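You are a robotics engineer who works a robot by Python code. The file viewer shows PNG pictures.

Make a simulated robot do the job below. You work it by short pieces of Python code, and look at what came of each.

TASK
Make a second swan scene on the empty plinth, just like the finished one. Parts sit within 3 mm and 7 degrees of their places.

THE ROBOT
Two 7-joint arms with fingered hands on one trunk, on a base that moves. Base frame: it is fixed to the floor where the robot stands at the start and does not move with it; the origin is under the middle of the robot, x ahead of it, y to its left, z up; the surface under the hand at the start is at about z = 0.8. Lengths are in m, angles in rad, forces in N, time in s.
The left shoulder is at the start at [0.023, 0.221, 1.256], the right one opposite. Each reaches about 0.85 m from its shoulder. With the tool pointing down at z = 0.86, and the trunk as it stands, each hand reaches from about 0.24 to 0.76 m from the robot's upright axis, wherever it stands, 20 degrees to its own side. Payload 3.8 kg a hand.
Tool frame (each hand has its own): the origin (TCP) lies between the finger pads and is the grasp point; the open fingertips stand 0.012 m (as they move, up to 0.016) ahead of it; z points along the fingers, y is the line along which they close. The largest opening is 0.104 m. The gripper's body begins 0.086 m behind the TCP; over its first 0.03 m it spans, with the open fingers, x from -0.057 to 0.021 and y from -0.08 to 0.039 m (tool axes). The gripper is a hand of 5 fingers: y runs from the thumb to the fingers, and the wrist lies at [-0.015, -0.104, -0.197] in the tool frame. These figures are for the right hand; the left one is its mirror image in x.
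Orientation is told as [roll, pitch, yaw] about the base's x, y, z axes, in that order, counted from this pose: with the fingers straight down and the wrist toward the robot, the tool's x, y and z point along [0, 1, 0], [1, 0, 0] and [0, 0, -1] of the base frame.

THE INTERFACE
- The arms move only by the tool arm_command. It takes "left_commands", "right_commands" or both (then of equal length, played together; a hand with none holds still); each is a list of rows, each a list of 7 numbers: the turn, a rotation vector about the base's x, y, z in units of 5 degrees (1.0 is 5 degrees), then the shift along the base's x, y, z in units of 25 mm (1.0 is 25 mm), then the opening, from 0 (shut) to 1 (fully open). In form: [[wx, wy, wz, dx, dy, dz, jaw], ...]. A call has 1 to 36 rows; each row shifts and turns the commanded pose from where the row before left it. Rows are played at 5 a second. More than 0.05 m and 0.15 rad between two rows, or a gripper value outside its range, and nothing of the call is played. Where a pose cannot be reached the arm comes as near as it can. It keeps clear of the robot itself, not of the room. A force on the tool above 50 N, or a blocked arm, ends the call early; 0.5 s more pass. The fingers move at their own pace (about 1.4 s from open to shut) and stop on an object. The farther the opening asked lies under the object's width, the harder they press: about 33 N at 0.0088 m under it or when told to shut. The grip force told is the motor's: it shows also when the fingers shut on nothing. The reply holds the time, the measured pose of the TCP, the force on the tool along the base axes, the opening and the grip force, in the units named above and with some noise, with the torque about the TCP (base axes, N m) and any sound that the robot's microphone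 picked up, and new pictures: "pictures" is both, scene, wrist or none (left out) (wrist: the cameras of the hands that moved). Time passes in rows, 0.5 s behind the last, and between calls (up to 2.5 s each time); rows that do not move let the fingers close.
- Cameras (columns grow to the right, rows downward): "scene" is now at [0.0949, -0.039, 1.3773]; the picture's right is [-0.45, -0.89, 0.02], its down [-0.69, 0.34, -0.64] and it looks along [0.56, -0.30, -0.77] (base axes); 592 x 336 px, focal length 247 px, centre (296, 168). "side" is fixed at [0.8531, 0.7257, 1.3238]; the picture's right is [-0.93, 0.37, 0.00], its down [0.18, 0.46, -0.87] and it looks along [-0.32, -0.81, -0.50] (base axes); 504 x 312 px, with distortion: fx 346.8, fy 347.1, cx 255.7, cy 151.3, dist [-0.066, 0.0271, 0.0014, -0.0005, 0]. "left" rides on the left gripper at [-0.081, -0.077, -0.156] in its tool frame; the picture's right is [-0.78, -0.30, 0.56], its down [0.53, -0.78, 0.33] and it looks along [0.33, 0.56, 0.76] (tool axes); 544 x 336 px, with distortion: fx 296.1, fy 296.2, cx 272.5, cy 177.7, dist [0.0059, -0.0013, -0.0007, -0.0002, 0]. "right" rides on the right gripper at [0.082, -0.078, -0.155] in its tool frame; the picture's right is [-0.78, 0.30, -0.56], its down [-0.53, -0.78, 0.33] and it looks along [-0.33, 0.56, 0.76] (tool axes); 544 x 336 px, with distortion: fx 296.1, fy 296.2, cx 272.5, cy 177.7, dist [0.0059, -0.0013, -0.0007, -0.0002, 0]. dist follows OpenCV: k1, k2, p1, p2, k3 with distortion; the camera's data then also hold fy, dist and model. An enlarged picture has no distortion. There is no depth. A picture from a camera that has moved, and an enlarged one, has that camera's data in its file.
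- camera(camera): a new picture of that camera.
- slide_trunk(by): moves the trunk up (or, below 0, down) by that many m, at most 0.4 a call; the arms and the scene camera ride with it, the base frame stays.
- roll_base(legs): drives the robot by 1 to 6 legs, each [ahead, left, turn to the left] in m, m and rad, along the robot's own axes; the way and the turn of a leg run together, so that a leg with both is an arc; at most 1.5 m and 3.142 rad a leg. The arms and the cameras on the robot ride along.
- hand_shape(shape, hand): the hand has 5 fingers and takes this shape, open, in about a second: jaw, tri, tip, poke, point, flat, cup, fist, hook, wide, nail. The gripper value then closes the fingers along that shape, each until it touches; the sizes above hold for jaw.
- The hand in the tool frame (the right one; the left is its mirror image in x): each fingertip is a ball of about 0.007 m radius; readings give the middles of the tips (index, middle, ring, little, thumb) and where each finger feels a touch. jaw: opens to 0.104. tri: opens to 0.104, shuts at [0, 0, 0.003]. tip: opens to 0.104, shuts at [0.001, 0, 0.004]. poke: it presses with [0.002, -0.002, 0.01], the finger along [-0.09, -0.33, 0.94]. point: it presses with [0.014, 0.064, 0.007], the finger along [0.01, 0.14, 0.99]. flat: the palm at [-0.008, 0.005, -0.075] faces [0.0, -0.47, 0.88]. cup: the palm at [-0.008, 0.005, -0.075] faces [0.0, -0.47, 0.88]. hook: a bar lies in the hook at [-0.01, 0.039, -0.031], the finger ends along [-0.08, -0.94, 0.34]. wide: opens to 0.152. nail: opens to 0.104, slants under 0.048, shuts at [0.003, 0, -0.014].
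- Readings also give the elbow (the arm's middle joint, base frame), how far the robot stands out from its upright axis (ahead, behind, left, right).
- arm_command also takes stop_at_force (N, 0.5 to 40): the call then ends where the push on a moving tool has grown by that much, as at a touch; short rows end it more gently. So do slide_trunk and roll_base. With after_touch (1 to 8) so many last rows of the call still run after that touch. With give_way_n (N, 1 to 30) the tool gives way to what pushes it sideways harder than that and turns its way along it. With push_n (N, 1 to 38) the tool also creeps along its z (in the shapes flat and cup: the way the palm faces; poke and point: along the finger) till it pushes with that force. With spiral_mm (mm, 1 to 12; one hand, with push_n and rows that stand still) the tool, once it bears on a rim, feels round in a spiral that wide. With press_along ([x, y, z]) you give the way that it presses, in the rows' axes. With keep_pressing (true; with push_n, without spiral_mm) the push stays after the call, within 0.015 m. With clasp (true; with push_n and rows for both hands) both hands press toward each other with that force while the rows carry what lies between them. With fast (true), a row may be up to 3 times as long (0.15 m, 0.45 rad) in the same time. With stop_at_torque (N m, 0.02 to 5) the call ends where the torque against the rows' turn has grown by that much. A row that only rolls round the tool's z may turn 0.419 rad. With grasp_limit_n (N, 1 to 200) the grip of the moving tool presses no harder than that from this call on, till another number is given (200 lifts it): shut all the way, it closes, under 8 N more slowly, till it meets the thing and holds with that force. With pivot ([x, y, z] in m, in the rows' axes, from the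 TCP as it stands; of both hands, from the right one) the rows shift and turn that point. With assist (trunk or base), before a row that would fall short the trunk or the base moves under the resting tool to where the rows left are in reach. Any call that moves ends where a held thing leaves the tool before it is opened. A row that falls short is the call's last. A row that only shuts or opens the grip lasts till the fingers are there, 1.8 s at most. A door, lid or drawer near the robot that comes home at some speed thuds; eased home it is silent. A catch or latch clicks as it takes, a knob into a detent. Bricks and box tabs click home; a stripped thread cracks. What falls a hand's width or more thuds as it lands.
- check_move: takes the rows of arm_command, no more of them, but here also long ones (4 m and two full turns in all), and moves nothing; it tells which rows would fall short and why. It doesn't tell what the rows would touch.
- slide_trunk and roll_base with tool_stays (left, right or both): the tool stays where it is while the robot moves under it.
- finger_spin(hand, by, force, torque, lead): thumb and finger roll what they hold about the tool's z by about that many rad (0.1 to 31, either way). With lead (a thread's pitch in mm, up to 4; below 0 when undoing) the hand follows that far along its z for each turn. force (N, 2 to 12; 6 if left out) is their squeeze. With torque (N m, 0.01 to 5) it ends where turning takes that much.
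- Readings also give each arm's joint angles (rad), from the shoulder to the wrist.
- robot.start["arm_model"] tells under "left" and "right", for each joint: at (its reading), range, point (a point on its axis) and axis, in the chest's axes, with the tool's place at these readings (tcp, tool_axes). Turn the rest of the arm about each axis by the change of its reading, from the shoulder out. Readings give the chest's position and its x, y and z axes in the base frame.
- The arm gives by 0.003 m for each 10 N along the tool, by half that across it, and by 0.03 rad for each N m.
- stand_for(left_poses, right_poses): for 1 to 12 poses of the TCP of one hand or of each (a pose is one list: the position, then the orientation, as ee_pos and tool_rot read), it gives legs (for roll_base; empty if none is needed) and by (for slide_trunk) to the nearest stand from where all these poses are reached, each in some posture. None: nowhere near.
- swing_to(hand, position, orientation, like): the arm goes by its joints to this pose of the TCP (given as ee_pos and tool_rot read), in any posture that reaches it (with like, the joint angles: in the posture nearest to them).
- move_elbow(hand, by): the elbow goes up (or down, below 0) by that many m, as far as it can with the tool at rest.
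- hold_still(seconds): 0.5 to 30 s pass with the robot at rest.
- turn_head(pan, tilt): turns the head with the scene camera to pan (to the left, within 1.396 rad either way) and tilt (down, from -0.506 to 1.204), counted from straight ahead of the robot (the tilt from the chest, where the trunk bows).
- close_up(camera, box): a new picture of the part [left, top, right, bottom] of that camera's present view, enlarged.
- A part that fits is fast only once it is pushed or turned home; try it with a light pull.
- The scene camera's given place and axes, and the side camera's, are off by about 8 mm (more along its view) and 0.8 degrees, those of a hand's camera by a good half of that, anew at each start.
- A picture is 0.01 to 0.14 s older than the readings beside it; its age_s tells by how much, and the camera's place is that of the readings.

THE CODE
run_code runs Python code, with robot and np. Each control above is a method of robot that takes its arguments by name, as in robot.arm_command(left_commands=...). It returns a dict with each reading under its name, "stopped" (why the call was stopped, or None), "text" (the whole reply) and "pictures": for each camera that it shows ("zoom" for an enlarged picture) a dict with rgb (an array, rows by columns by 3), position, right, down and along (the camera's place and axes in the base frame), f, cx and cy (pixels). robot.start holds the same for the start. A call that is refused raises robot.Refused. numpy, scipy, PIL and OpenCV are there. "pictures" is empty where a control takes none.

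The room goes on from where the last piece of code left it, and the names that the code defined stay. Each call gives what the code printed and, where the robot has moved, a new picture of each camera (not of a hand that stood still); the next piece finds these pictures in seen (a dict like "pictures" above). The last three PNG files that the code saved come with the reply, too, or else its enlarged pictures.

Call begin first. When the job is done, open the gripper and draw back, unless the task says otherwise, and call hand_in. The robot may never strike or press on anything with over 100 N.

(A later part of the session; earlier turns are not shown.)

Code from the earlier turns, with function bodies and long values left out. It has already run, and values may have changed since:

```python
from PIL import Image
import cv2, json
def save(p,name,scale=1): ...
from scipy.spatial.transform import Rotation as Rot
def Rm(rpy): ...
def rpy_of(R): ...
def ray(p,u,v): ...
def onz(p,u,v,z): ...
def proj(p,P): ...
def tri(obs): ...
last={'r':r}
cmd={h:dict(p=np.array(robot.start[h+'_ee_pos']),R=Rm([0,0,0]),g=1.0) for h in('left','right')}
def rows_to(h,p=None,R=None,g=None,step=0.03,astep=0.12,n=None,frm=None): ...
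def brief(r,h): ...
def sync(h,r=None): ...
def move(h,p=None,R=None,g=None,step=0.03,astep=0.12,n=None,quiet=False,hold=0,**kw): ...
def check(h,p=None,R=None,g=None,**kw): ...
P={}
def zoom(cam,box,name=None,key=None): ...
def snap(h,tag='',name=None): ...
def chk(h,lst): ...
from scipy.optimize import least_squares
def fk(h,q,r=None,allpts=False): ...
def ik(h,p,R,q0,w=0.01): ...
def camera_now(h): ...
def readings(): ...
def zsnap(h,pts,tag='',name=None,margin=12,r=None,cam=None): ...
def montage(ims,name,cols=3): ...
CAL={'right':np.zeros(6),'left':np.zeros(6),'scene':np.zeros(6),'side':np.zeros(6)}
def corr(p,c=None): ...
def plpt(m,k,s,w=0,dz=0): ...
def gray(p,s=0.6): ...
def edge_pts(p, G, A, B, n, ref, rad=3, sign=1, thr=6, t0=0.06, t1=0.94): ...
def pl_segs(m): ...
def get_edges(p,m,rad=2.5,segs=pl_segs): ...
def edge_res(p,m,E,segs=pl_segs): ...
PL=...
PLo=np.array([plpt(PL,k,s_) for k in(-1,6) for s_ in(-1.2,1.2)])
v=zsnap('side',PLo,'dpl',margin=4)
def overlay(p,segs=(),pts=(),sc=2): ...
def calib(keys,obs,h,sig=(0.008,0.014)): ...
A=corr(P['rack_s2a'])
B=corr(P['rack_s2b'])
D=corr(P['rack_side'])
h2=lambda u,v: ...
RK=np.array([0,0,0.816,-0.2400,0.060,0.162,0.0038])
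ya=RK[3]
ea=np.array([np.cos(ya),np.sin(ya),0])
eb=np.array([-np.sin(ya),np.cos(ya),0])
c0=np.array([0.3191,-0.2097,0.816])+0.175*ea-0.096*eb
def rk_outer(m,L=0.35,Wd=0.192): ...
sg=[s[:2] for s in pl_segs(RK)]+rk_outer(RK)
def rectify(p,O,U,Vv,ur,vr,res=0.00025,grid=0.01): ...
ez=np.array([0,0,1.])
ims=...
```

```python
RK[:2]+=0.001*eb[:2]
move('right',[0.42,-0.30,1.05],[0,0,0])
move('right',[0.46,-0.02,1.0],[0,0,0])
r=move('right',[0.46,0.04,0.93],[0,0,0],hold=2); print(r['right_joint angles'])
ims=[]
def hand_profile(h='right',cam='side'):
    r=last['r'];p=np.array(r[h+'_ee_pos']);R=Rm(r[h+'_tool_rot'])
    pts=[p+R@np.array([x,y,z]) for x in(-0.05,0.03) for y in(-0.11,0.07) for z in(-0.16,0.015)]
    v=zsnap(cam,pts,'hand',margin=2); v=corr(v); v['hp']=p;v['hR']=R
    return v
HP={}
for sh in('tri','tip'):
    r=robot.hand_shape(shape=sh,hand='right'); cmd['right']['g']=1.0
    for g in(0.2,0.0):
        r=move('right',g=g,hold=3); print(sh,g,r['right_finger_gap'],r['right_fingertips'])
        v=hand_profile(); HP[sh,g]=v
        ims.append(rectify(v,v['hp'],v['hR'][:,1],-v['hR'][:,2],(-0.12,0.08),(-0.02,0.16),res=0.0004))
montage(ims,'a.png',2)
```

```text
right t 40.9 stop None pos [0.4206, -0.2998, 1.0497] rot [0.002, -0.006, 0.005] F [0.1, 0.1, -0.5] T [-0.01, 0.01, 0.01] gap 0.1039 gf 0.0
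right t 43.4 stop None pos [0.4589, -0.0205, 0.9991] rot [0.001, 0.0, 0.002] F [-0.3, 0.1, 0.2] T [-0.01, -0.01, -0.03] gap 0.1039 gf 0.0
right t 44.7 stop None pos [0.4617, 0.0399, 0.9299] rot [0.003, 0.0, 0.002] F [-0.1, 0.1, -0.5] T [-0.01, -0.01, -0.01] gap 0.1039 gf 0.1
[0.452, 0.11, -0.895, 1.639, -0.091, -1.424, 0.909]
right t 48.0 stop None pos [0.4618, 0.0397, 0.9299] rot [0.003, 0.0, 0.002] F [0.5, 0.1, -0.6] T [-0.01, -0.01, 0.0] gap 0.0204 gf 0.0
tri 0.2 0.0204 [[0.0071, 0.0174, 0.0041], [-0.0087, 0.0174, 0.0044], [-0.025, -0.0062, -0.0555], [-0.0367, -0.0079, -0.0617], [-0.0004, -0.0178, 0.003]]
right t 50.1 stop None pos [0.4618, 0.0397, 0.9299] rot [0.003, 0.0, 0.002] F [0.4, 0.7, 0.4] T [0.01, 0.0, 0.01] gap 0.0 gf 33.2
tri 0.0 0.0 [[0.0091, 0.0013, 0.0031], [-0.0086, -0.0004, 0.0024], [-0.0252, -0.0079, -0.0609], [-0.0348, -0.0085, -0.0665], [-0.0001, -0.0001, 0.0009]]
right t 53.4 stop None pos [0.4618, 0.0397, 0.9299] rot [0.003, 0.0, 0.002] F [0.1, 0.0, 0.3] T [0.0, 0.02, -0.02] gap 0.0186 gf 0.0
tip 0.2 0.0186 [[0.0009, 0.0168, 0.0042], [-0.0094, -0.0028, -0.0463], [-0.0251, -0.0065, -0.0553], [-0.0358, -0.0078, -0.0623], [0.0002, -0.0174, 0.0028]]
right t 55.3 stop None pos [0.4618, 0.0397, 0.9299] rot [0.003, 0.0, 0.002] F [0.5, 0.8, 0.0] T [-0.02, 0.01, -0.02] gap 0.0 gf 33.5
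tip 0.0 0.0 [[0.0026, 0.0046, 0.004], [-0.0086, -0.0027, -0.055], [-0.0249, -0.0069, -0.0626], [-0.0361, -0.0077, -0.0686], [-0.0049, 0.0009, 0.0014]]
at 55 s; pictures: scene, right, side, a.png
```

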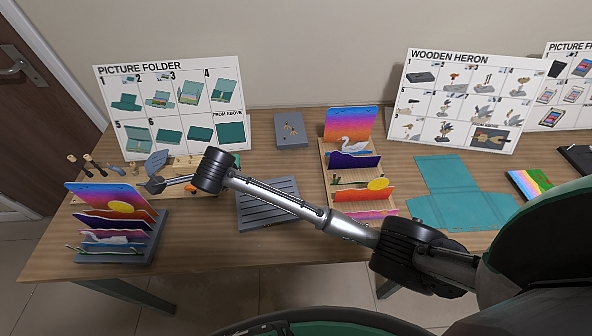

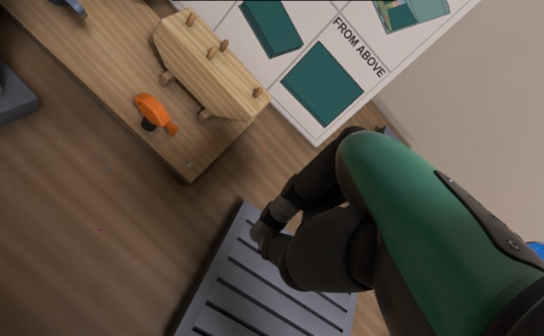

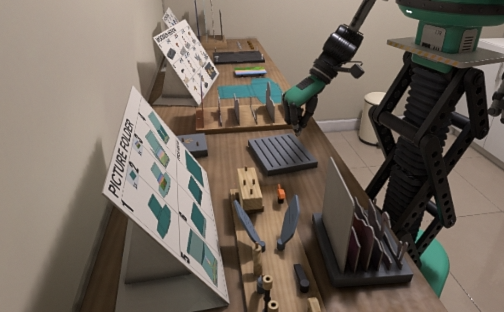

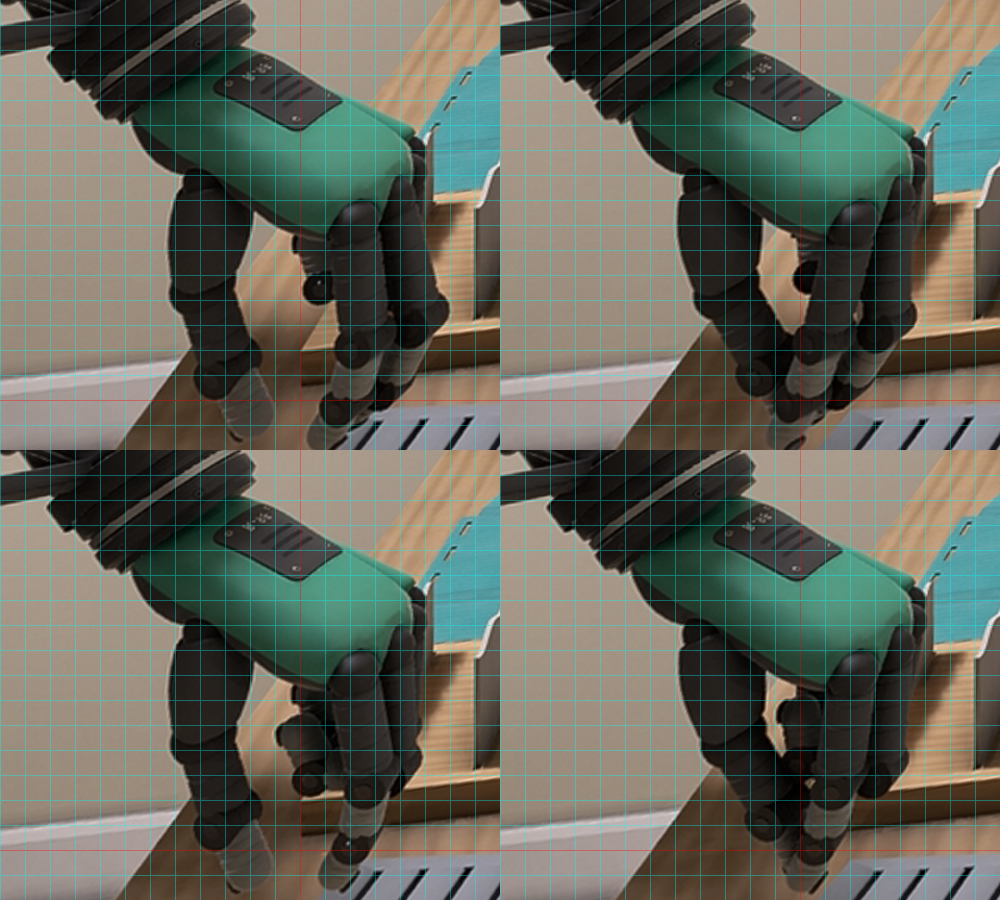

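```python
r=robot.hand_shape(shape='tri',hand='right'); cmd['right']['g']=1.0
move('right',[0.46,0.0,1.0],g=0.2)
move('right',[0.43,-0.33,1.02],[0,0,RK[3]])
# left camera mount in tool frame
pL=corr(dict(camera_now('left'),h='left')); r=readings()
Rl=Rm(r['left_tool_rot']); MOUNT={}
MOUNT['left']=(Rl.T@(pL['position']-np.array(r['left_ee_pos'])),Rl.T@np.array([pL['right'],pL['down'],pL['along']]).T)
pR=corr(dict(camera_now('right'),h='right')); Rr=Rm(r['right_tool_rot'])
MOUNT['right']=(Rr.T@(pR['position']-np.array(r['right_ee_pos'])),Rr.T@np.array([pR['right'],pR['down'],pR['along']]).T)
print(MOUNT)
def look_pose(h,C,T,roll,px=(420,130)):
    t,M=MOUNT[h]; dc=M@np.array([(px[0]-272.5)/296,(px[1]-177.7)/296,1]);dc/=np.linalg.norm(dc)
    d=np.array(T)-C;d/=np.linalg.norm(d)
    Rb=Rm([0,0,-np.pi/2]); a=Rb@dc; ax=np.cross(a,d)
    R=Rot.from_rotvec(d*roll).as_matrix()@Rot.from_rotvec(ax/np.linalg.norm(ax)*np.arccos(a@d)).as_matrix()@Rb
    return C-R@t,R
pa=np.array([np.cos(PL[3]),np.sin(PL[3]),0]);pb=np.array([-np.sin(PL[3]),np.cos(PL[3]),0])
qL=np.array(r['left_joint angles']);print(qL,r['left_ee_pos'])
T=plpt(PL,0,0); C=T+0.37*pb+0.25*ez
for roll in np.arange(-1.5,1.6,0.5):
    p,R=look_pose('left',C,T,roll); q,e=ik('left',p,R,np.array([0.2,0.8,0.,1.9,0.5,-1.0,0]))
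    pts=fk('left',q,allpts=True)[2]
    print(roll,p.round(3),rpy_of(R).round(2),q.round(2),round(e,3),'elbow',pts[3].round(2),'wrist',pts[5].round(2))
```

```text
right t 57.4 stop None pos [0.4593, -0.0027, 1.0001] rot [0.005, -0.002, 0.001] F [-0.4, -0.4, 0.9] T [-0.02, 0.03, -0.03] gap 0.0385 gf 0.0
right t 60.4 stop None pos [0.4295, -0.3297, 1.0205] rot [0.001, -0.004, -0.236] F [0.8, 0.2, -0.4] T [0.02, 0.0, 0.02] gap 0.0195 gf 0.0
{'left': (array([-0.0789, -0.078 , -0.1553]), array([[-0.7764,  0.5348,  0.3336],
       [-0.2968, -0.7771,  0.5551],
       [ 0.5561,  0.3319,  0.762 ]])), 'right': (array([ 0.0786, -0.0714, -0.1551]), array([[-0.7776, -0.5322, -0.3348],
       [ 0.292 , -0.7772,  0.5574],
       [-0.5569,  0.3356,  0.7598]]))}
[ 0.026  0.927  0.623  1.901  1.054 -1.634 -0.073] [0.4005, 0.4986, 1.1705]
-1.5 [0.42  0.232 0.895] [-0.92  0.33 -0.46] [ 0.3   0.39  0.05  1.17  1.21 -1.59 -0.21] 0.0 elbow [0.12 0.33 1.08] wrist [0.44 0.41 1.03]
-1.0 [0.468 0.223 0.902] [-0.72 -0.03 -0.71] [ 0.48  0.33  0.06  0.96  1.21 -1.58 -0.75] 0.0 elbow [0.16 0.32 1.1 ] wrist [0.48 0.4  1.04]
-0.5 [0.505 0.203 0.927] [-0.42 -0.32 -1.05] [ 0.6   0.28  0.06  0.87  1.24 -1.61 -1.21] 0.0 elbow [0.19 0.3  1.11] wrist [0.51 0.38 1.06]
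0.0 [0.522 0.176 0.965] [-0.01 -0.48 -1.49] [ 0.63  0.26  0.03  0.95  1.31 -1.67 -1.59] 0.0 elbow [0.2  0.3  1.12] wrist [0.52 0.36 1.09]
0.5 [0.514 0.149 1.006] [ 0.45 -0.44 -1.98] [ 0.58  0.27 -0.02  1.14  1.42 -1.73 -1.92] 0.0 elbow [0.19 0.3  1.11] wrist [0.52 0.34 1.13]
1.0 [0.485 0.128 1.04 ] [ 0.83 -0.22 -2.39] [ 0.49  0.31 -0.06  1.38  1.52 -1.79 -2.26] 0.0 elbow [0.17 0.31 1.09] wrist [0.49 0.32 1.16]
1.5 [0.439 0.119 1.058] [ 1.09  0.1  -2.69] [ 0.36  0.37 -0.07  1.61  1.59 -1.84 -2.64] 0.0 elbow [0.13 0.33 1.08] wrist [0.45 0.31 1.17]
at 61 s; pictures: scene, right, side
```

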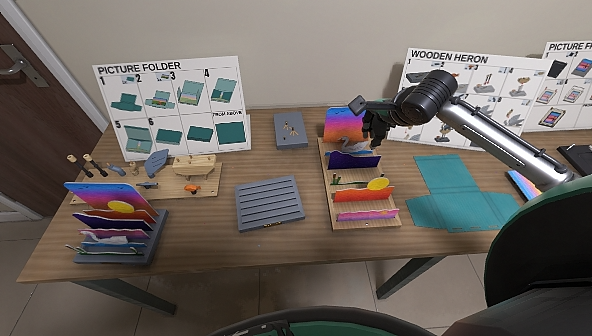

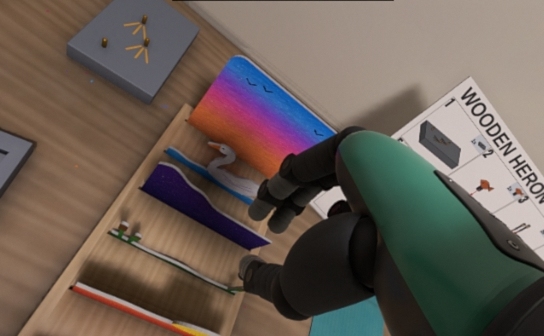

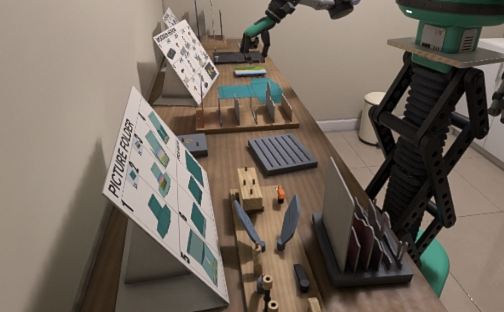

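```python
sync('left')
def observe(k,roll=0.8,dist=0.37,ht=0.26,**kw):
    T=plpt(PL,k,0); C=T+dist*pb+ht*ez
    return look_pose('left',C,T,roll,**kw)
p,R=observe(0); print(p,rpy_of(R))
mid=p+np.array([0,0.05,0.08])
chk('left',[([0.46,0.35,1.15],[0,0,-1.0]),(mid,R),(p,R)])
```

```text
[0.4988 0.1359 1.0347] [ 0.6827 -0.3108 -2.239 ]
18 every row is in reach
at 61 s; pictures: scene, side
```

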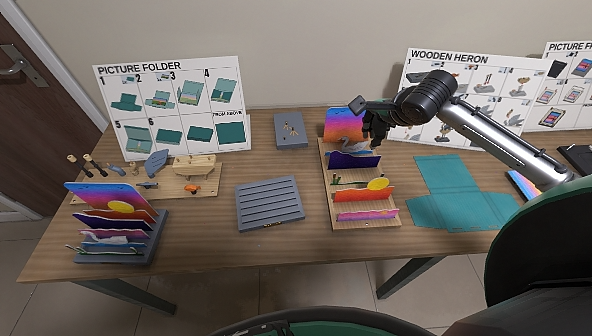

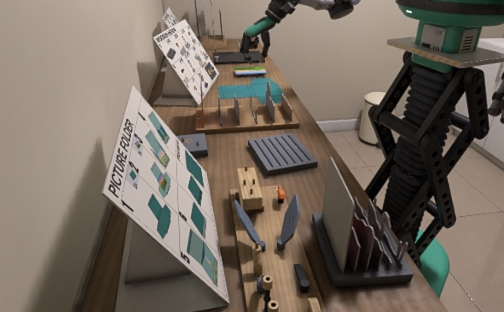

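```python
r=move('left',[0.46,0.35,1.15],[0,0,-1.0],g=0.1,hold=2); print(r['left_elbow'])
P['fin_l2']=dict(camera_now('left'),h='left')
r=move('left',mid,R,hold=3); print(r['left_elbow'])
P['pl_l1']=zsnap('left',PLo,'lpl',margin=4)
r=move('left',p,R,hold=3); print(r['left_elbow'],r['left_joint angles'])
P['pl_l2']=zsnap('left',PLo,'lpl',margin=4)
montage([P['fin_l2']['rgb']]+[overlay(corr(P[k]),pl_segs(PL),sc=1) for k in('pl_l1','pl_l2')],'a.png',2)
```

```text
left t 63.4 stop None pos [0.4598, 0.3506, 1.1488] rot [0.004, 0.001, -1.001] F [-0.1, 0.5, 0.4] T [-0.03, 0.0, 0.03] gap 0.01 gf 0.1
[0.1285, 0.451, 1.1847]
left t 66.5 stop None pos [0.4992, 0.1859, 1.1143] rot [0.685, -0.307, -2.24] F [0.3, -0.2, 0.1] T [0.0, 0.0, 0.03] gap 0.0108 gf 0.0
[0.1864, 0.3621, 1.142]
left t 68.0 stop None pos [0.4998, 0.1371, 1.0347] rot [0.685, -0.307, -2.239] F [-0.5, 0.4, 0.0] T [-0.02, -0.01, -0.02] gap 0.0108 gf 0.0
[0.1776, 0.3339, 1.114] [0.557, 0.426, -0.215, 1.304, 1.644, -1.66, -2.096]
at 68 s; pictures: scene, left, side, a.png
```

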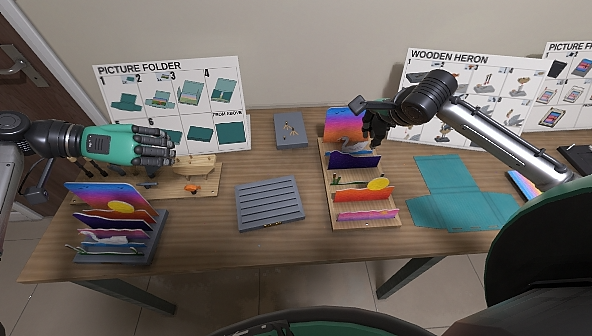

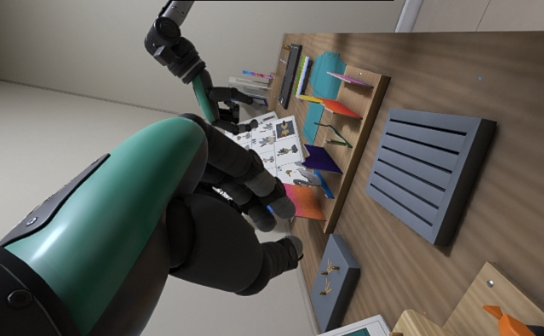

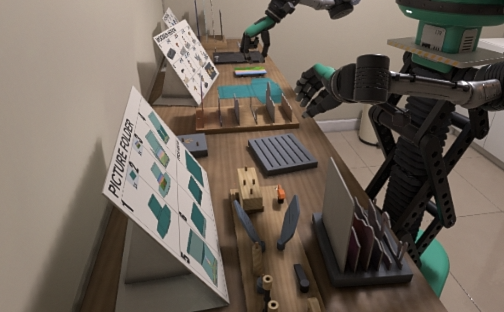

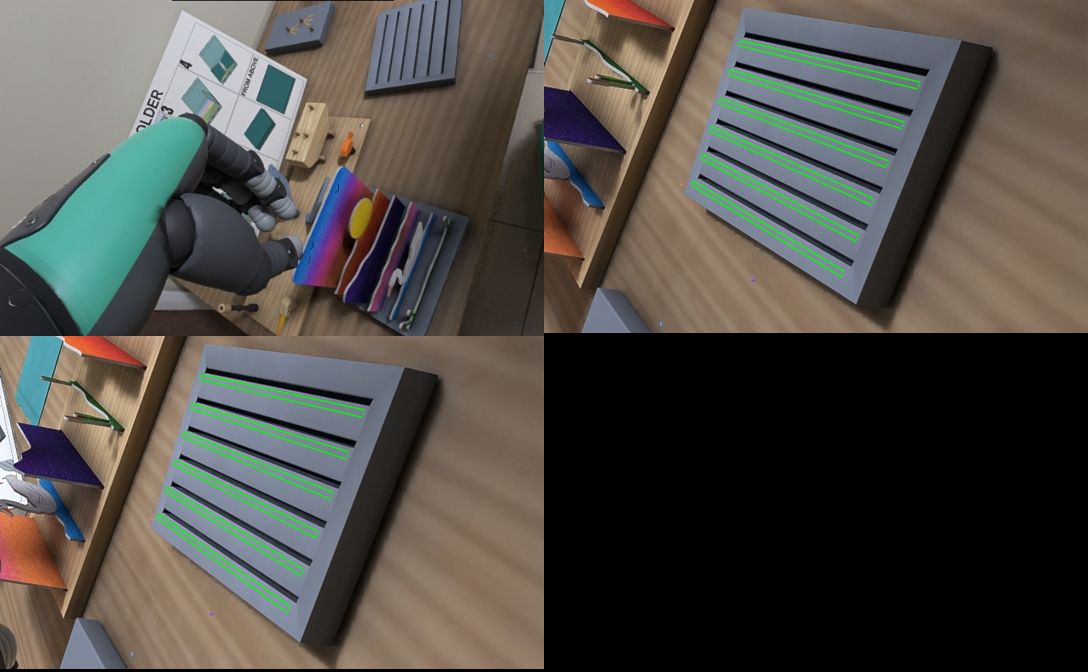

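```python
calib(['pl_l1','pl_l2'],[('pl_l1',0,1,384,73),('pl_l1',0,-1,198,36),('pl_l1',5,1,307,263),('pl_l1',5,-1,153,177),('pl_l2',0,1,371,66),('pl_l2',0,-1,207,35),('pl_l2',5,1,297,264),('pl_l2',5,-1,165,175)],'left',sig=(0.005,0.008))
pL=corr(dict(camera_now('left'),h='left')); r=readings()
Rl=Rm(r['left_tool_rot'])
MOUNT['left']=(Rl.T@(pL['position']-np.array(r['left_ee_pos'])),Rl.T@np.array([pL['right'],pL['down'],pL['along']]).T)
print('camera off the slot plane',(pL['position']-plpt(PL,0,0))@pa)
def zs(cam,pts,margin=4,tag=''):
    # enlarged, corrected picture around 3D points
    p0=corr(dict(camera_now(cam),h=cam)); uv=proj(p0,np.array(pts)); H,W_=p0['rgb'].shape[:2]
    b=[max(0,uv[:,0].min()-margin),max(0,uv[:,1].min()-margin),min(W_,uv[:,0].max()+margin+1),min(H,uv[:,1].max()+margin+1)]
    return corr(dict(zoom(cam,b),h=cam))
a=zs('left',[plpt(PL,0,1.1),plpt(PL,0,0.6),plpt(PL,1,1.1)],10); b=zs('left',[plpt(PL,0,-1.1),plpt(PL,0,-0.6),plpt(PL,1,-1.1)],10)
save(a,'a.png',2);save(b,'b.png',2);print(a['f'],b['f'])
```

```text
left [-0.0022  0.0056  0.0002  0.0035 -0.0043  0.0065] 0.07341620444609842 [192, 192]
[[ 0.1226  0.1872  0.0147 -0.4253 -0.2902  0.1527]
 [-0.1451 -0.1436 -0.0131  0.4913  0.225  -0.072 ]]
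camera off the slot plane 0.004337395518915421
2145.1 2818.5
at 69 s; pictures: scene, side, a.png, b.png
```

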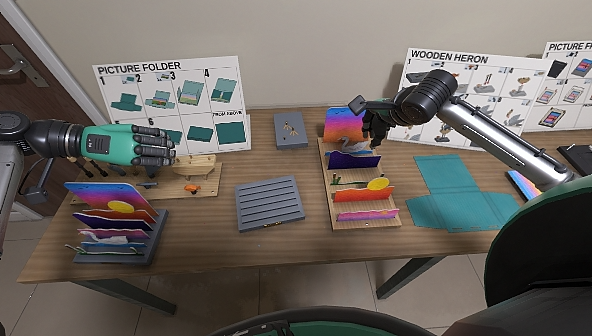

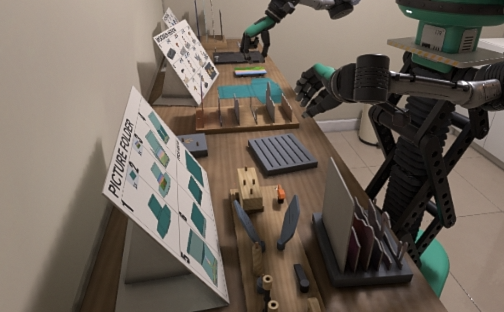

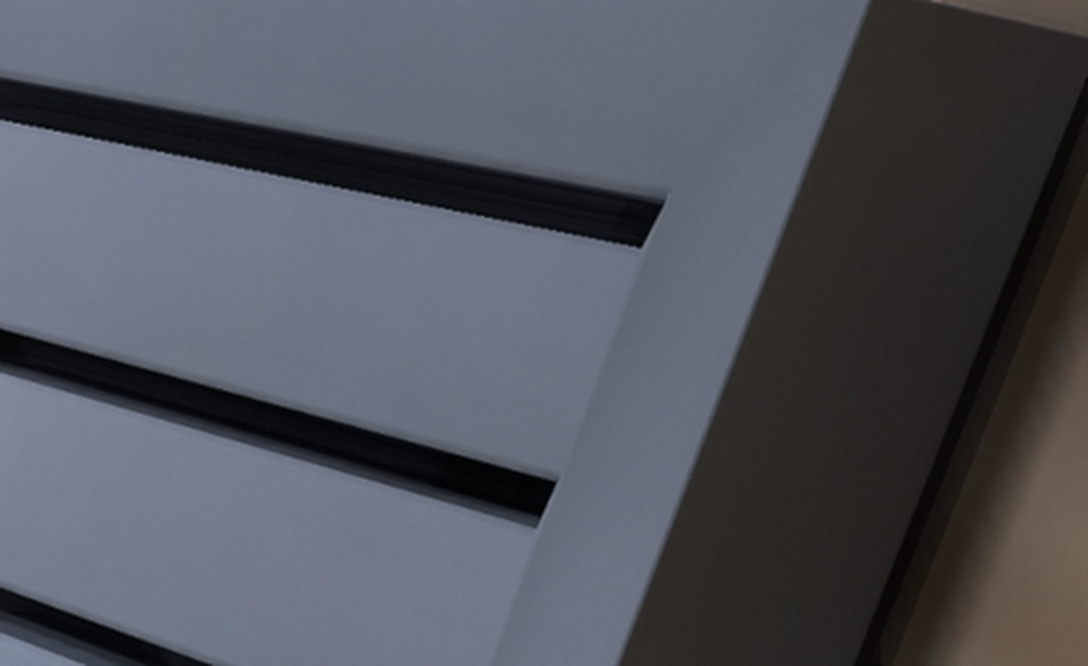

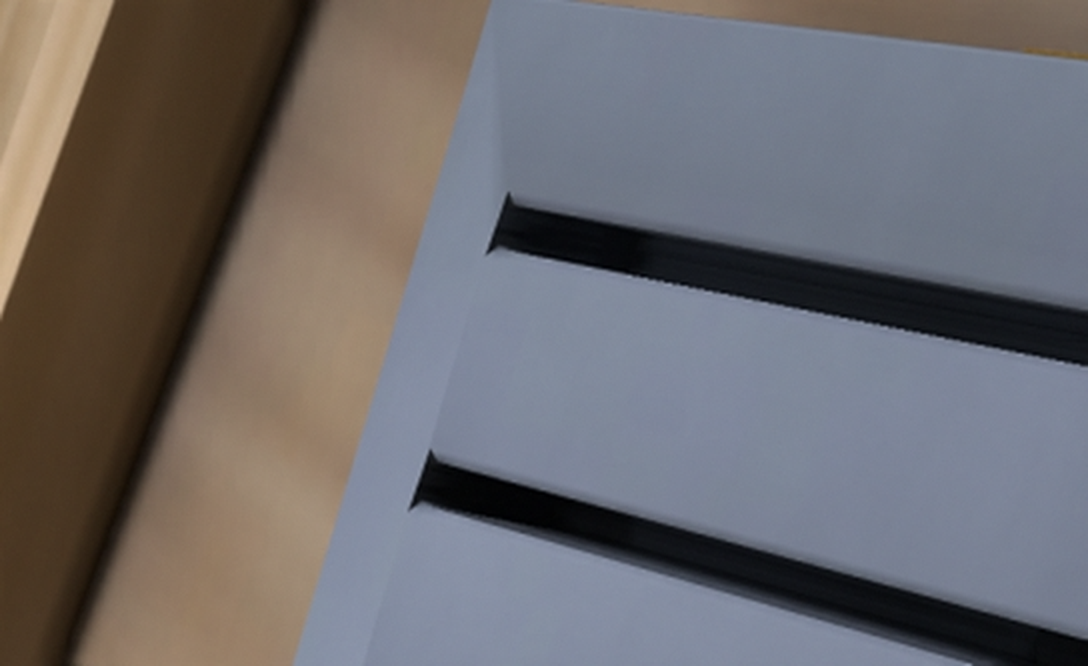

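```python
def pose(h,r=None):
    r=r or last['r']; return np.array(r[h+'_ee_pos']),Rm(r[h+'_tool_rot'])
def goto(h,p,R=None,tol=0.0004,atol=0.003,tries=3,quiet=False,**kw):
    p=np.array(p,float); R=cmd[h]['R'] if R is None else (Rm(R) if np.shape(R)==(3,) else R)
    kw.setdefault('hold',2)
    for i in range(tries):
        sync(h); r=move(h,p,R,quiet=True,**kw)
        pp,RR=pose(h); e=np.linalg.norm(pp-p); ea_=np.linalg.norm(Rot.from_matrix(RR@R.T).as_rotvec())
        if r['stopped'] or (e<tol and ea_<atol): break
    if not r['stopped']: cmd[h]['R']=R
    if not quiet: brief(r,h); print('   err mm',((pp-p)*1000).round(1),'ang',round(ea_,4),'tries',i+1)
    return r
RR_=Rm([0,0,RK[3]])
G=plpt(RK,2,0)+0.003*eb
r=move('right',g=0.13,hold=2); print(r['right_fingertips'])
goto('right',G+0.14*ez+0.002*ea,RR_)
r=goto('right',G+0.06*ez+0.002*ea,RR_,step=0.005,stop_at_force=2.5)
def look_rack(name='a.png',k=2):
    p,R=pose('right'); pts=[p+R@np.array([x,y,z]) for x in(-0.03,0.03) for y in(-0.08,0.07) for z in(-0.12,0.02)]+[plpt(RK,k,0)]
    ims=[zs('side',pts,2)['rgb'],np.rot90(zs('left',pts,2)['rgb'],-1),zs('scene',pts,2)['rgb'],zs('right',[p+0.03*eb,p-0.03*eb,p+0.02*ea,p-0.02*ea,plpt(RK,k,0.3),plpt(RK,k,0)],15)['rgb']]
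    montage(ims,name,2)
look_rack()
```

```text
right t 69.8 stop None pos [0.4308, -0.3284, 1.0198] rot [-0.002, -0.003, -0.238] F [0.3, 0.0, 0.2] T [-0.01, 0.0, -0.02] gap 0.0113 gf 0.0
[[0.0092, 0.0141, 0.0042], [-0.0081, 0.0131, 0.0041], [-0.0251, -0.0078, -0.0552], [-0.036, -0.008, -0.062], [-0.0001, -0.0142, 0.0032]]
right t 72.5 stop None pos [0.4399, -0.3334, 0.9571] rot [0.002, -0.002, -0.236] F [-0.8, 0.1, 0.2] T [-0.01, 0.0, -0.03] gap 0.0119 gf 0.0
   err mm [-0.1  0.6  1.1] ang 0.0049 tries 3
right t 78.1 stop None pos [0.441, -0.3354, 0.8755] rot [-0.001, 0.007, -0.237] F [-0.4, 0.0, 0.4] T [0.01, 0.01, -0.04] gap 0.0119 gf 0.1
   err mm [ 1.  -1.4 -0.5] ang 0.0077 tries 3
at 78 s; pictures: scene, right, side, a.png
```

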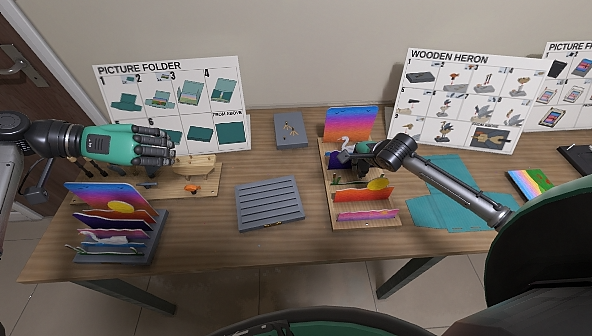

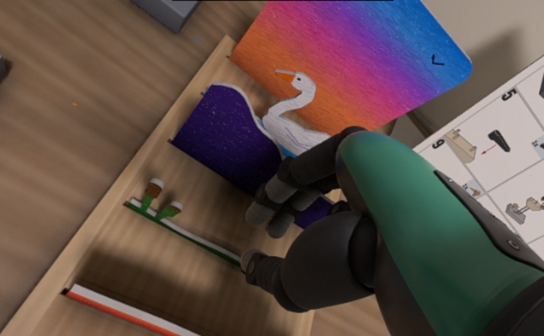

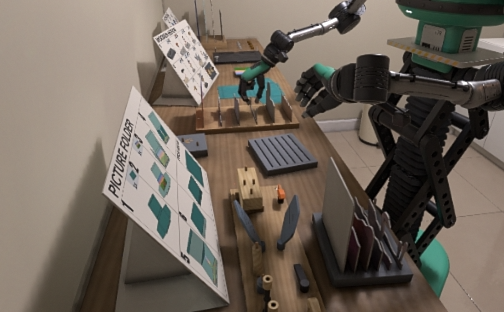

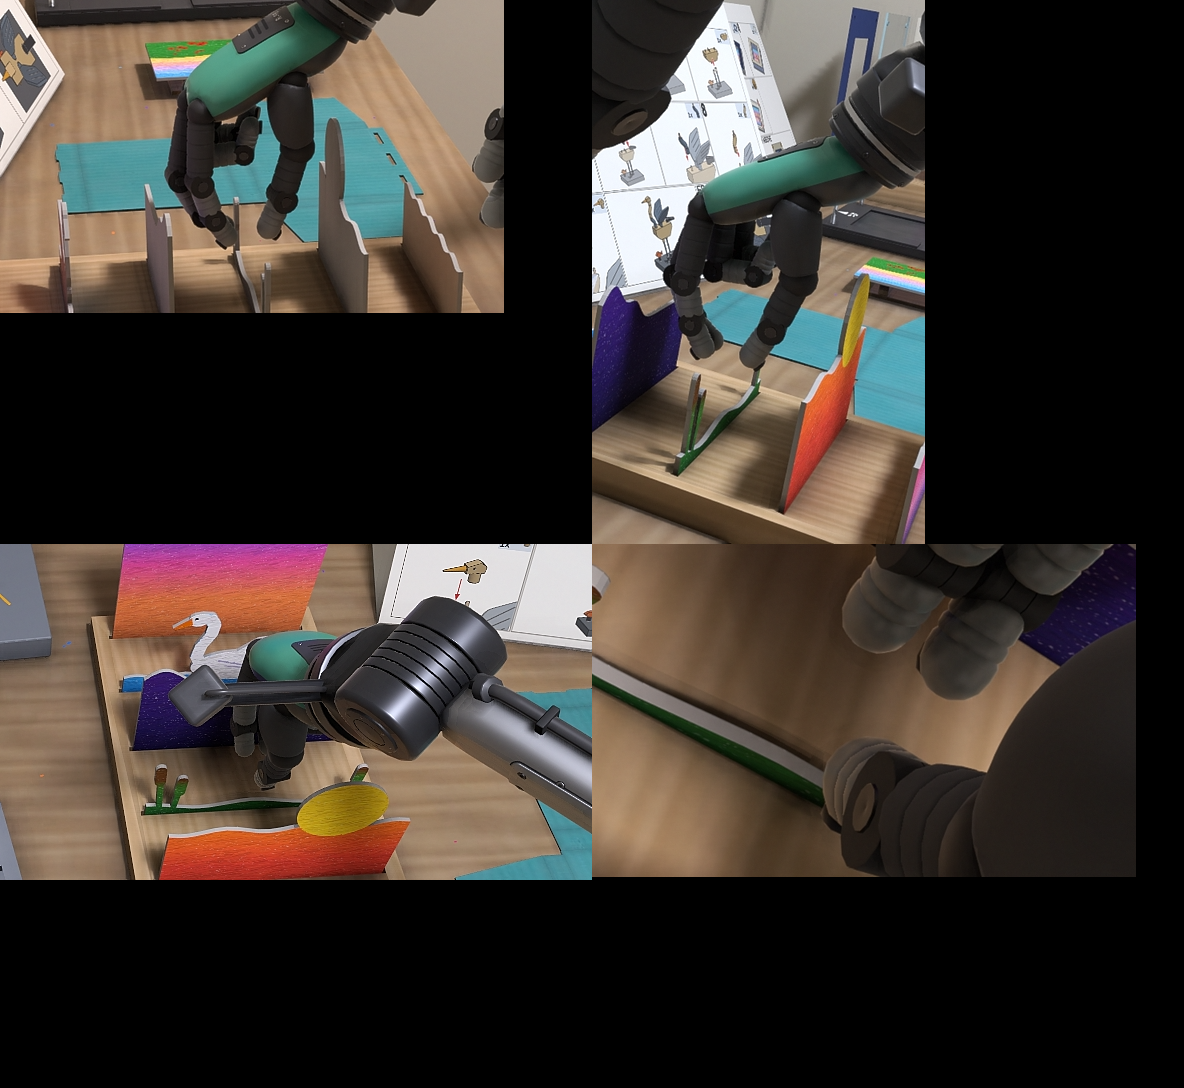

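```python
def raw(h,d=(0,0,0),w=(0,0,0),n=1,hold=2,**kw):
    g=float(cmd[h]['g'])
    rows=[[*map(float,np.array(w)/n/np.radians(5)),*map(float,np.array(d)/n/0.025),g] for _ in range(n)]+[[0,0,0,0,0,0,g] for _ in range(hold)]
    r=robot.arm_command(**{h+'_commands':rows},**kw); last['r']=r; sync(h); return r
p0,R0_=pose('right')
def rel(r): 
    p,R=pose('right',r); return ((p-p0)*1000).round(1),(Rot.from_matrix(R@R0_.T).as_rotvec()*1000).round(0)
for d in [(0,0,0),(0,0,0)]+[(-0.0005,0,0)]*4+[(0.0005,0,0)]*4+[(0,0.001,0)]*3+[(0,-0.001,0)]*2+[(0,0,0.001)]*2+[(0,0,-0.001)]*2:
    r=raw('right',d); print(d,*rel(r),r['right_joint angles'])
```

```text
(0, 0, 0) [-0.1  0.   0. ] [0. 0. 0.] [-0.056, 0.801, -0.274, 1.831, 0.316, -1.0, 0.752]
(0, 0, 0) [ 0.  -0.1  0. ] [0. 0. 0.] [-0.056, 0.801, -0.274, 1.831, 0.316, -1.0, 0.752]
(-0.0005, 0, 0) [0. 0. 0.] [0. 0. 0.] [-0.056, 0.801, -0.274, 1.831, 0.316, -1.0, 0.752]
(-0.0005, 0, 0) [-1.1  1.2  0.2] [0. 0. 0.] [-0.059, 0.803, -0.272, 1.836, 0.316, -1.002, 0.754]
(-0.0005, 0, 0) [0.2 1.6 0. ] [0. 0. 0.] [-0.056, 0.815, -0.284, 1.836, 0.316, -0.995, 0.768]
(-0.0005, 0, 0) [ 0.2  1.8 -0.1] [0. 0. 0.] [-0.056, 0.815, -0.284, 1.836, 0.316, -0.995, 0.768]
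(0.0005, 0, 0) [-1.6 -0.3 -0.8] [0. 0. 0.] [-0.058, 0.815, -0.284, 1.834, 0.318, -0.993, 0.766]
(0.0005, 0, 0) [-1.7 -0.3 -0.8] [0. 0. 0.] [-0.058, 0.817, -0.284, 1.834, 0.318, -0.993, 0.766]
(0.0005, 0, 0) [-1.5  1.7  0.7] [0. 0. 0.] [-0.056, 0.813, -0.286, 1.834, 0.316, -0.995, 0.766]
(0.0005, 0, 0) [1.3 1.8 0.4] [0. 0. 0.] [-0.051, 0.812, -0.288, 1.829, 0.318, -0.995, 0.764]
(0, 0.001, 0) [1.  2.2 0.9] [0. 0. 0.] [-0.049, 0.81, -0.288, 1.831, 0.316, -0.998, 0.764]
(0, 0.001, 0) [ 0.5  3.8 -0.8] [0. 0. 0.] [-0.049, 0.808, -0.29, 1.833, 0.312, -1.0, 0.766]
(0, 0.001, 0) [-0.2  5.2  0.6] [0. 0. 0.] [-0.047, 0.806, -0.291, 1.833, 0.311, -1.002, 0.768]
(0, -0.001, 0) [ 0.   2.3 -1. ] [0. 0. 0.] [-0.049, 0.808, -0.29, 1.833, 0.312, -1.0, 0.766]
(0, -0.001, 0) [ 0.5  2.1 -0.9] [0. 0. 0.] [-0.051, 0.81, -0.288, 1.831, 0.314, -0.997, 0.766]
(0, 0, 0.001) [0.6 1.4 0.5] [0. 0. 0.] [-0.051, 0.81, -0.288, 1.833, 0.316, -0.998, 0.764]
(0, 0, 0.001) [1.5 2.3 3. ] [0. 0. 0.] [-0.051, 0.813, -0.286, 1.838, 0.318, -1.004, 0.764]
(0, 0, -0.001) [1.2 2.7 1.7] [0. 0. 0.] [-0.049, 0.812, -0.286, 1.833, 0.316, -1.0, 0.764]
(0, 0, -0.001) [0.4 2.5 0.4] [0. 0. 0.] [-0.052, 0.81, -0.286, 1.834, 0.314, -0.998, 0.766]
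at 92 s; pictures: scene, side
```

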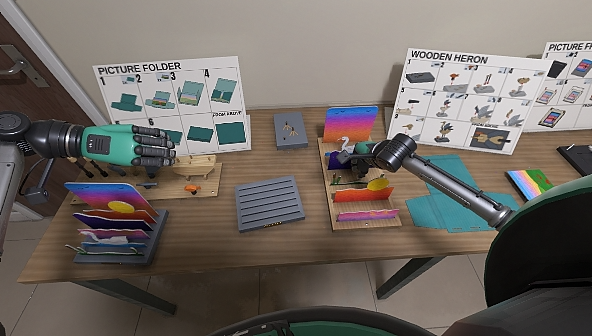

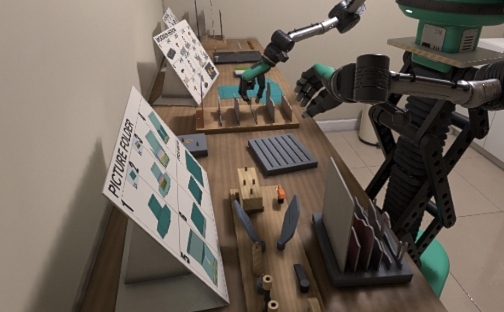

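```python
X0=plpt(RK,2,0.85)+0.005*ez
box=[100,170,200,232]
ref=corr(dict(zoom('right',box),h='right'))
def gimg(p): return cv2.GaussianBlur(cv2.cvtColor(p['rgb'],cv2.COLOR_RGB2GRAY),(0,0),1.5).astype(np.float32)
uv0=proj(ref,X0)[0]; print(uv0,ref['f'])
u,v=uv0.round().astype(int); tpl=gimg(ref)[v-50:v+50,u-70:u+70]
for d in [(0,0,0)]+[(-0.0005,0,0)]*4+[(0.0005,0,0)]*4+[(0,-0.001,0)]*2:
    r=raw('right',d,hold=3); z=corr(dict(zoom('right',box),h='right'))
    m=cv2.matchTemplate(gimg(z),tpl,cv2.TM_CCOEFF_NORMED); _,mx,_,loc=cv2.minMaxLoc(m)
    seen_=np.array([loc[0]-(u-70),loc[1]-(v-50)]); pred=proj(z,X0)[0]-uv0
    print(d,((np.array(r['right_ee_pos'])-p0)*1000).round(1),r['right_tool_rot'],'fk',((fk('right',r['right_joint angles'])[0]-p0)*1000).round(1),'seen',seen_,'pred',pred.round(1),r['chest position'])
```

```text
[262.9351 225.3883] 1591.2
(0, 0, 0) [0.5 2.6 0.3] [-0.001, 0.007, -0.237] fk [0.9 3.  1.7] seen [1 1] pred [1.  1.1] [-0.0267, 0.0005, 1.3298]
(-0.0005, 0, 0) [0.4 2.6 0.3] [-0.001, 0.007, -0.237] fk [0.9 3.  1.7] seen [2 1] pred [0.4 0. ] [-0.0267, 0.0005, 1.3298]
(-0.0005, 0, 0) [0.4 2.6 0.3] [-0.001, 0.007, -0.237] fk [0.9 3.  1.7] seen [1 1] pred [0.3 0.1] [-0.0267, 0.0005, 1.3298]
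(-0.0005, 0, 0) [0.4 2.6 0.3] [-0.001, 0.007, -0.237] fk [0.9 3.  1.7] seen [1 1] pred [0.4 0. ] [-0.0267, 0.0005, 1.3298]
(-0.0005, 0, 0) [-1.2  4.3  0.5] [-0.001, 0.007, -0.237] fk [-0.1  3.5  1.1] seen [ 6 -5] pred [10.3  3.4] [-0.0267, 0.0005, 1.3298]
(0.0005, 0, 0) [-0.8  2.6 -0.1] [-0.001, 0.007, -0.237] fk [-0.4  3.4  1.7] seen [ 3 -3] pred [-3.2  0.3] [-0.0267, 0.0005, 1.3298]
(0.0005, 0, 0) [-0.6  2.8  0. ] [-0.001, 0.007, -0.237] fk [0.4 3.  1.3] seen [ 2 -3] pred [-11.7  -2. ] [-0.0267, 0.0005, 1.3298]
(0.0005, 0, 0) [-0.6  2.9  0. ] [-0.001, 0.007, -0.237] fk [-0.5  3.   0.4] seen [ 3 -3] pred [-10.9  -1.6] [-0.0267, 0.0005, 1.3298]
(0.0005, 0, 0) [0.8 2.4 1.1] [-0.001, 0.007, -0.237] fk [1.2 2.7 2. ] seen [-4  5] pred [-5.7 -1.1] [-0.0267, 0.0005, 1.3298]
(0, -0.001, 0) [0.7 0.7 0.4] [-0.001, 0.007, -0.237] fk [0.4 1.8 0.9] seen [-11   1] pred [-3.7 -4.4] [-0.0267, 0.0005, 1.3298]
(0, -0.001, 0) [-0.4  0.1  1.7] [-0.001, 0.007, -0.237] fk [0.9 1.4 2.2] seen [-23  -3] pred [-23.5   7.9] [-0.0267, 0.0005, 1.3298]
at 102 s; pictures: scene, side, 205_zoom.png, 207_zoom.png, 209_zoom.png
```

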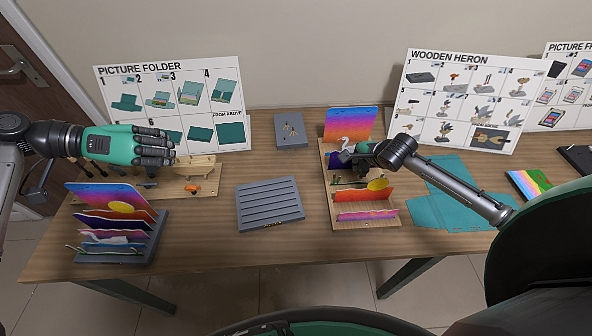

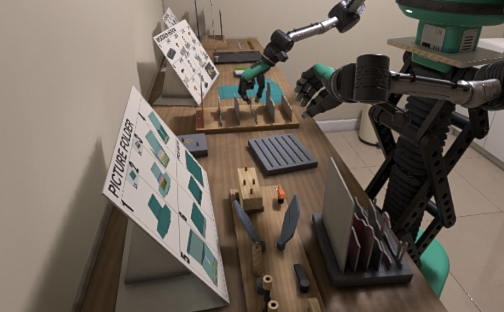

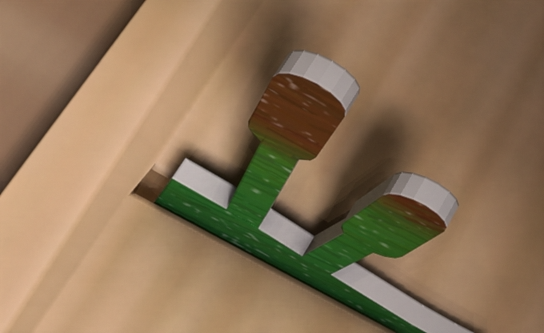

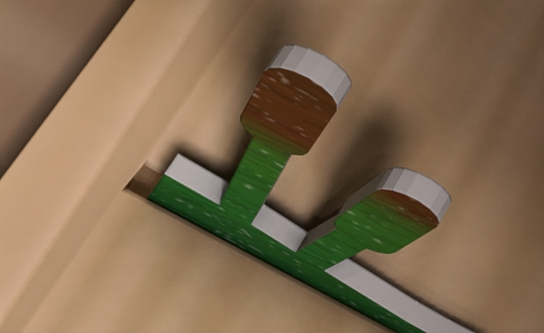

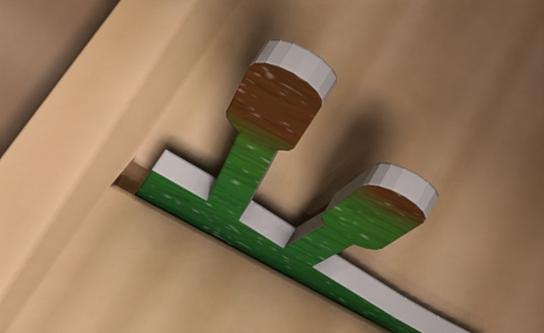

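```python
cmd['right']['p']=p0+np.array([0.3,0.4,0.4])*1e-3; cmd['right']['R']=Rm([0,0.004,-0.237])
def go(h,p=None,R=None,d=None,w=None,blend=0.2,**kw):
    if d is not None: p=cmd[h]['p']+np.array(d)
    if w is not None: R=Rot.from_rotvec(w).as_matrix()@cmd[h]['R']
    kw.setdefault('hold',2)
    r=move(h,p,R,**kw)
    if not r['stopped'] and blend:
        pp,RR=pose(h,r); cmd[h]['p']=cmd[h]['p']+blend*(pp-cmd[h]['p'])
    return r
def loc(m,X):
    c,s=np.cos(m[3]),np.sin(m[3]);d=np.array(X)-m[:3]; return np.array([c*d[0]+s*d[1],-s*d[0]+c*d[1],d[2]])
r=go('right',G+0.02*ez,RR_,step=0.004,stop_at_force=2.5)
print(loc(RK,r['right_ee_pos'])+[0.03,0,0])
def look_tips(name='a.png',m=RK,k=2):
    p,R=pose('right'); pts=[p+R@np.array([x,y,z]) for x in(-0.015,0.015) for y in(-0.03,0.03) for z in(-0.02,0.02)]
    vs=[zs('side',pts,2),zs('left',pts,2),zs('scene',pts,2),zs('right',pts,5)]
    tips=[p+R@np.array(t) for t in np.array(last['r']['right_fingertips'])[[0,1,4]]]
    ims=[overlay(v,[],tips,sc=1) for v in vs]; ims[1]=np.rot90(ims[1],-1)[100:440]
    montage(ims,name,2); return vs
look_tips(); look_rack('b.png')
```

```text
right t 104.3 stop None pos [0.4378, -0.3339, 0.8368] rot [-0.002, -0.002, -0.244] F [0.1, -0.8, -0.4] T [-0.02, 0.0, 0.0] gap 0.0119 gf 0.1
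[-0.0002  0.0026  0.0208]
at 104 s; pictures: scene, right, side, a.png, b.png
```

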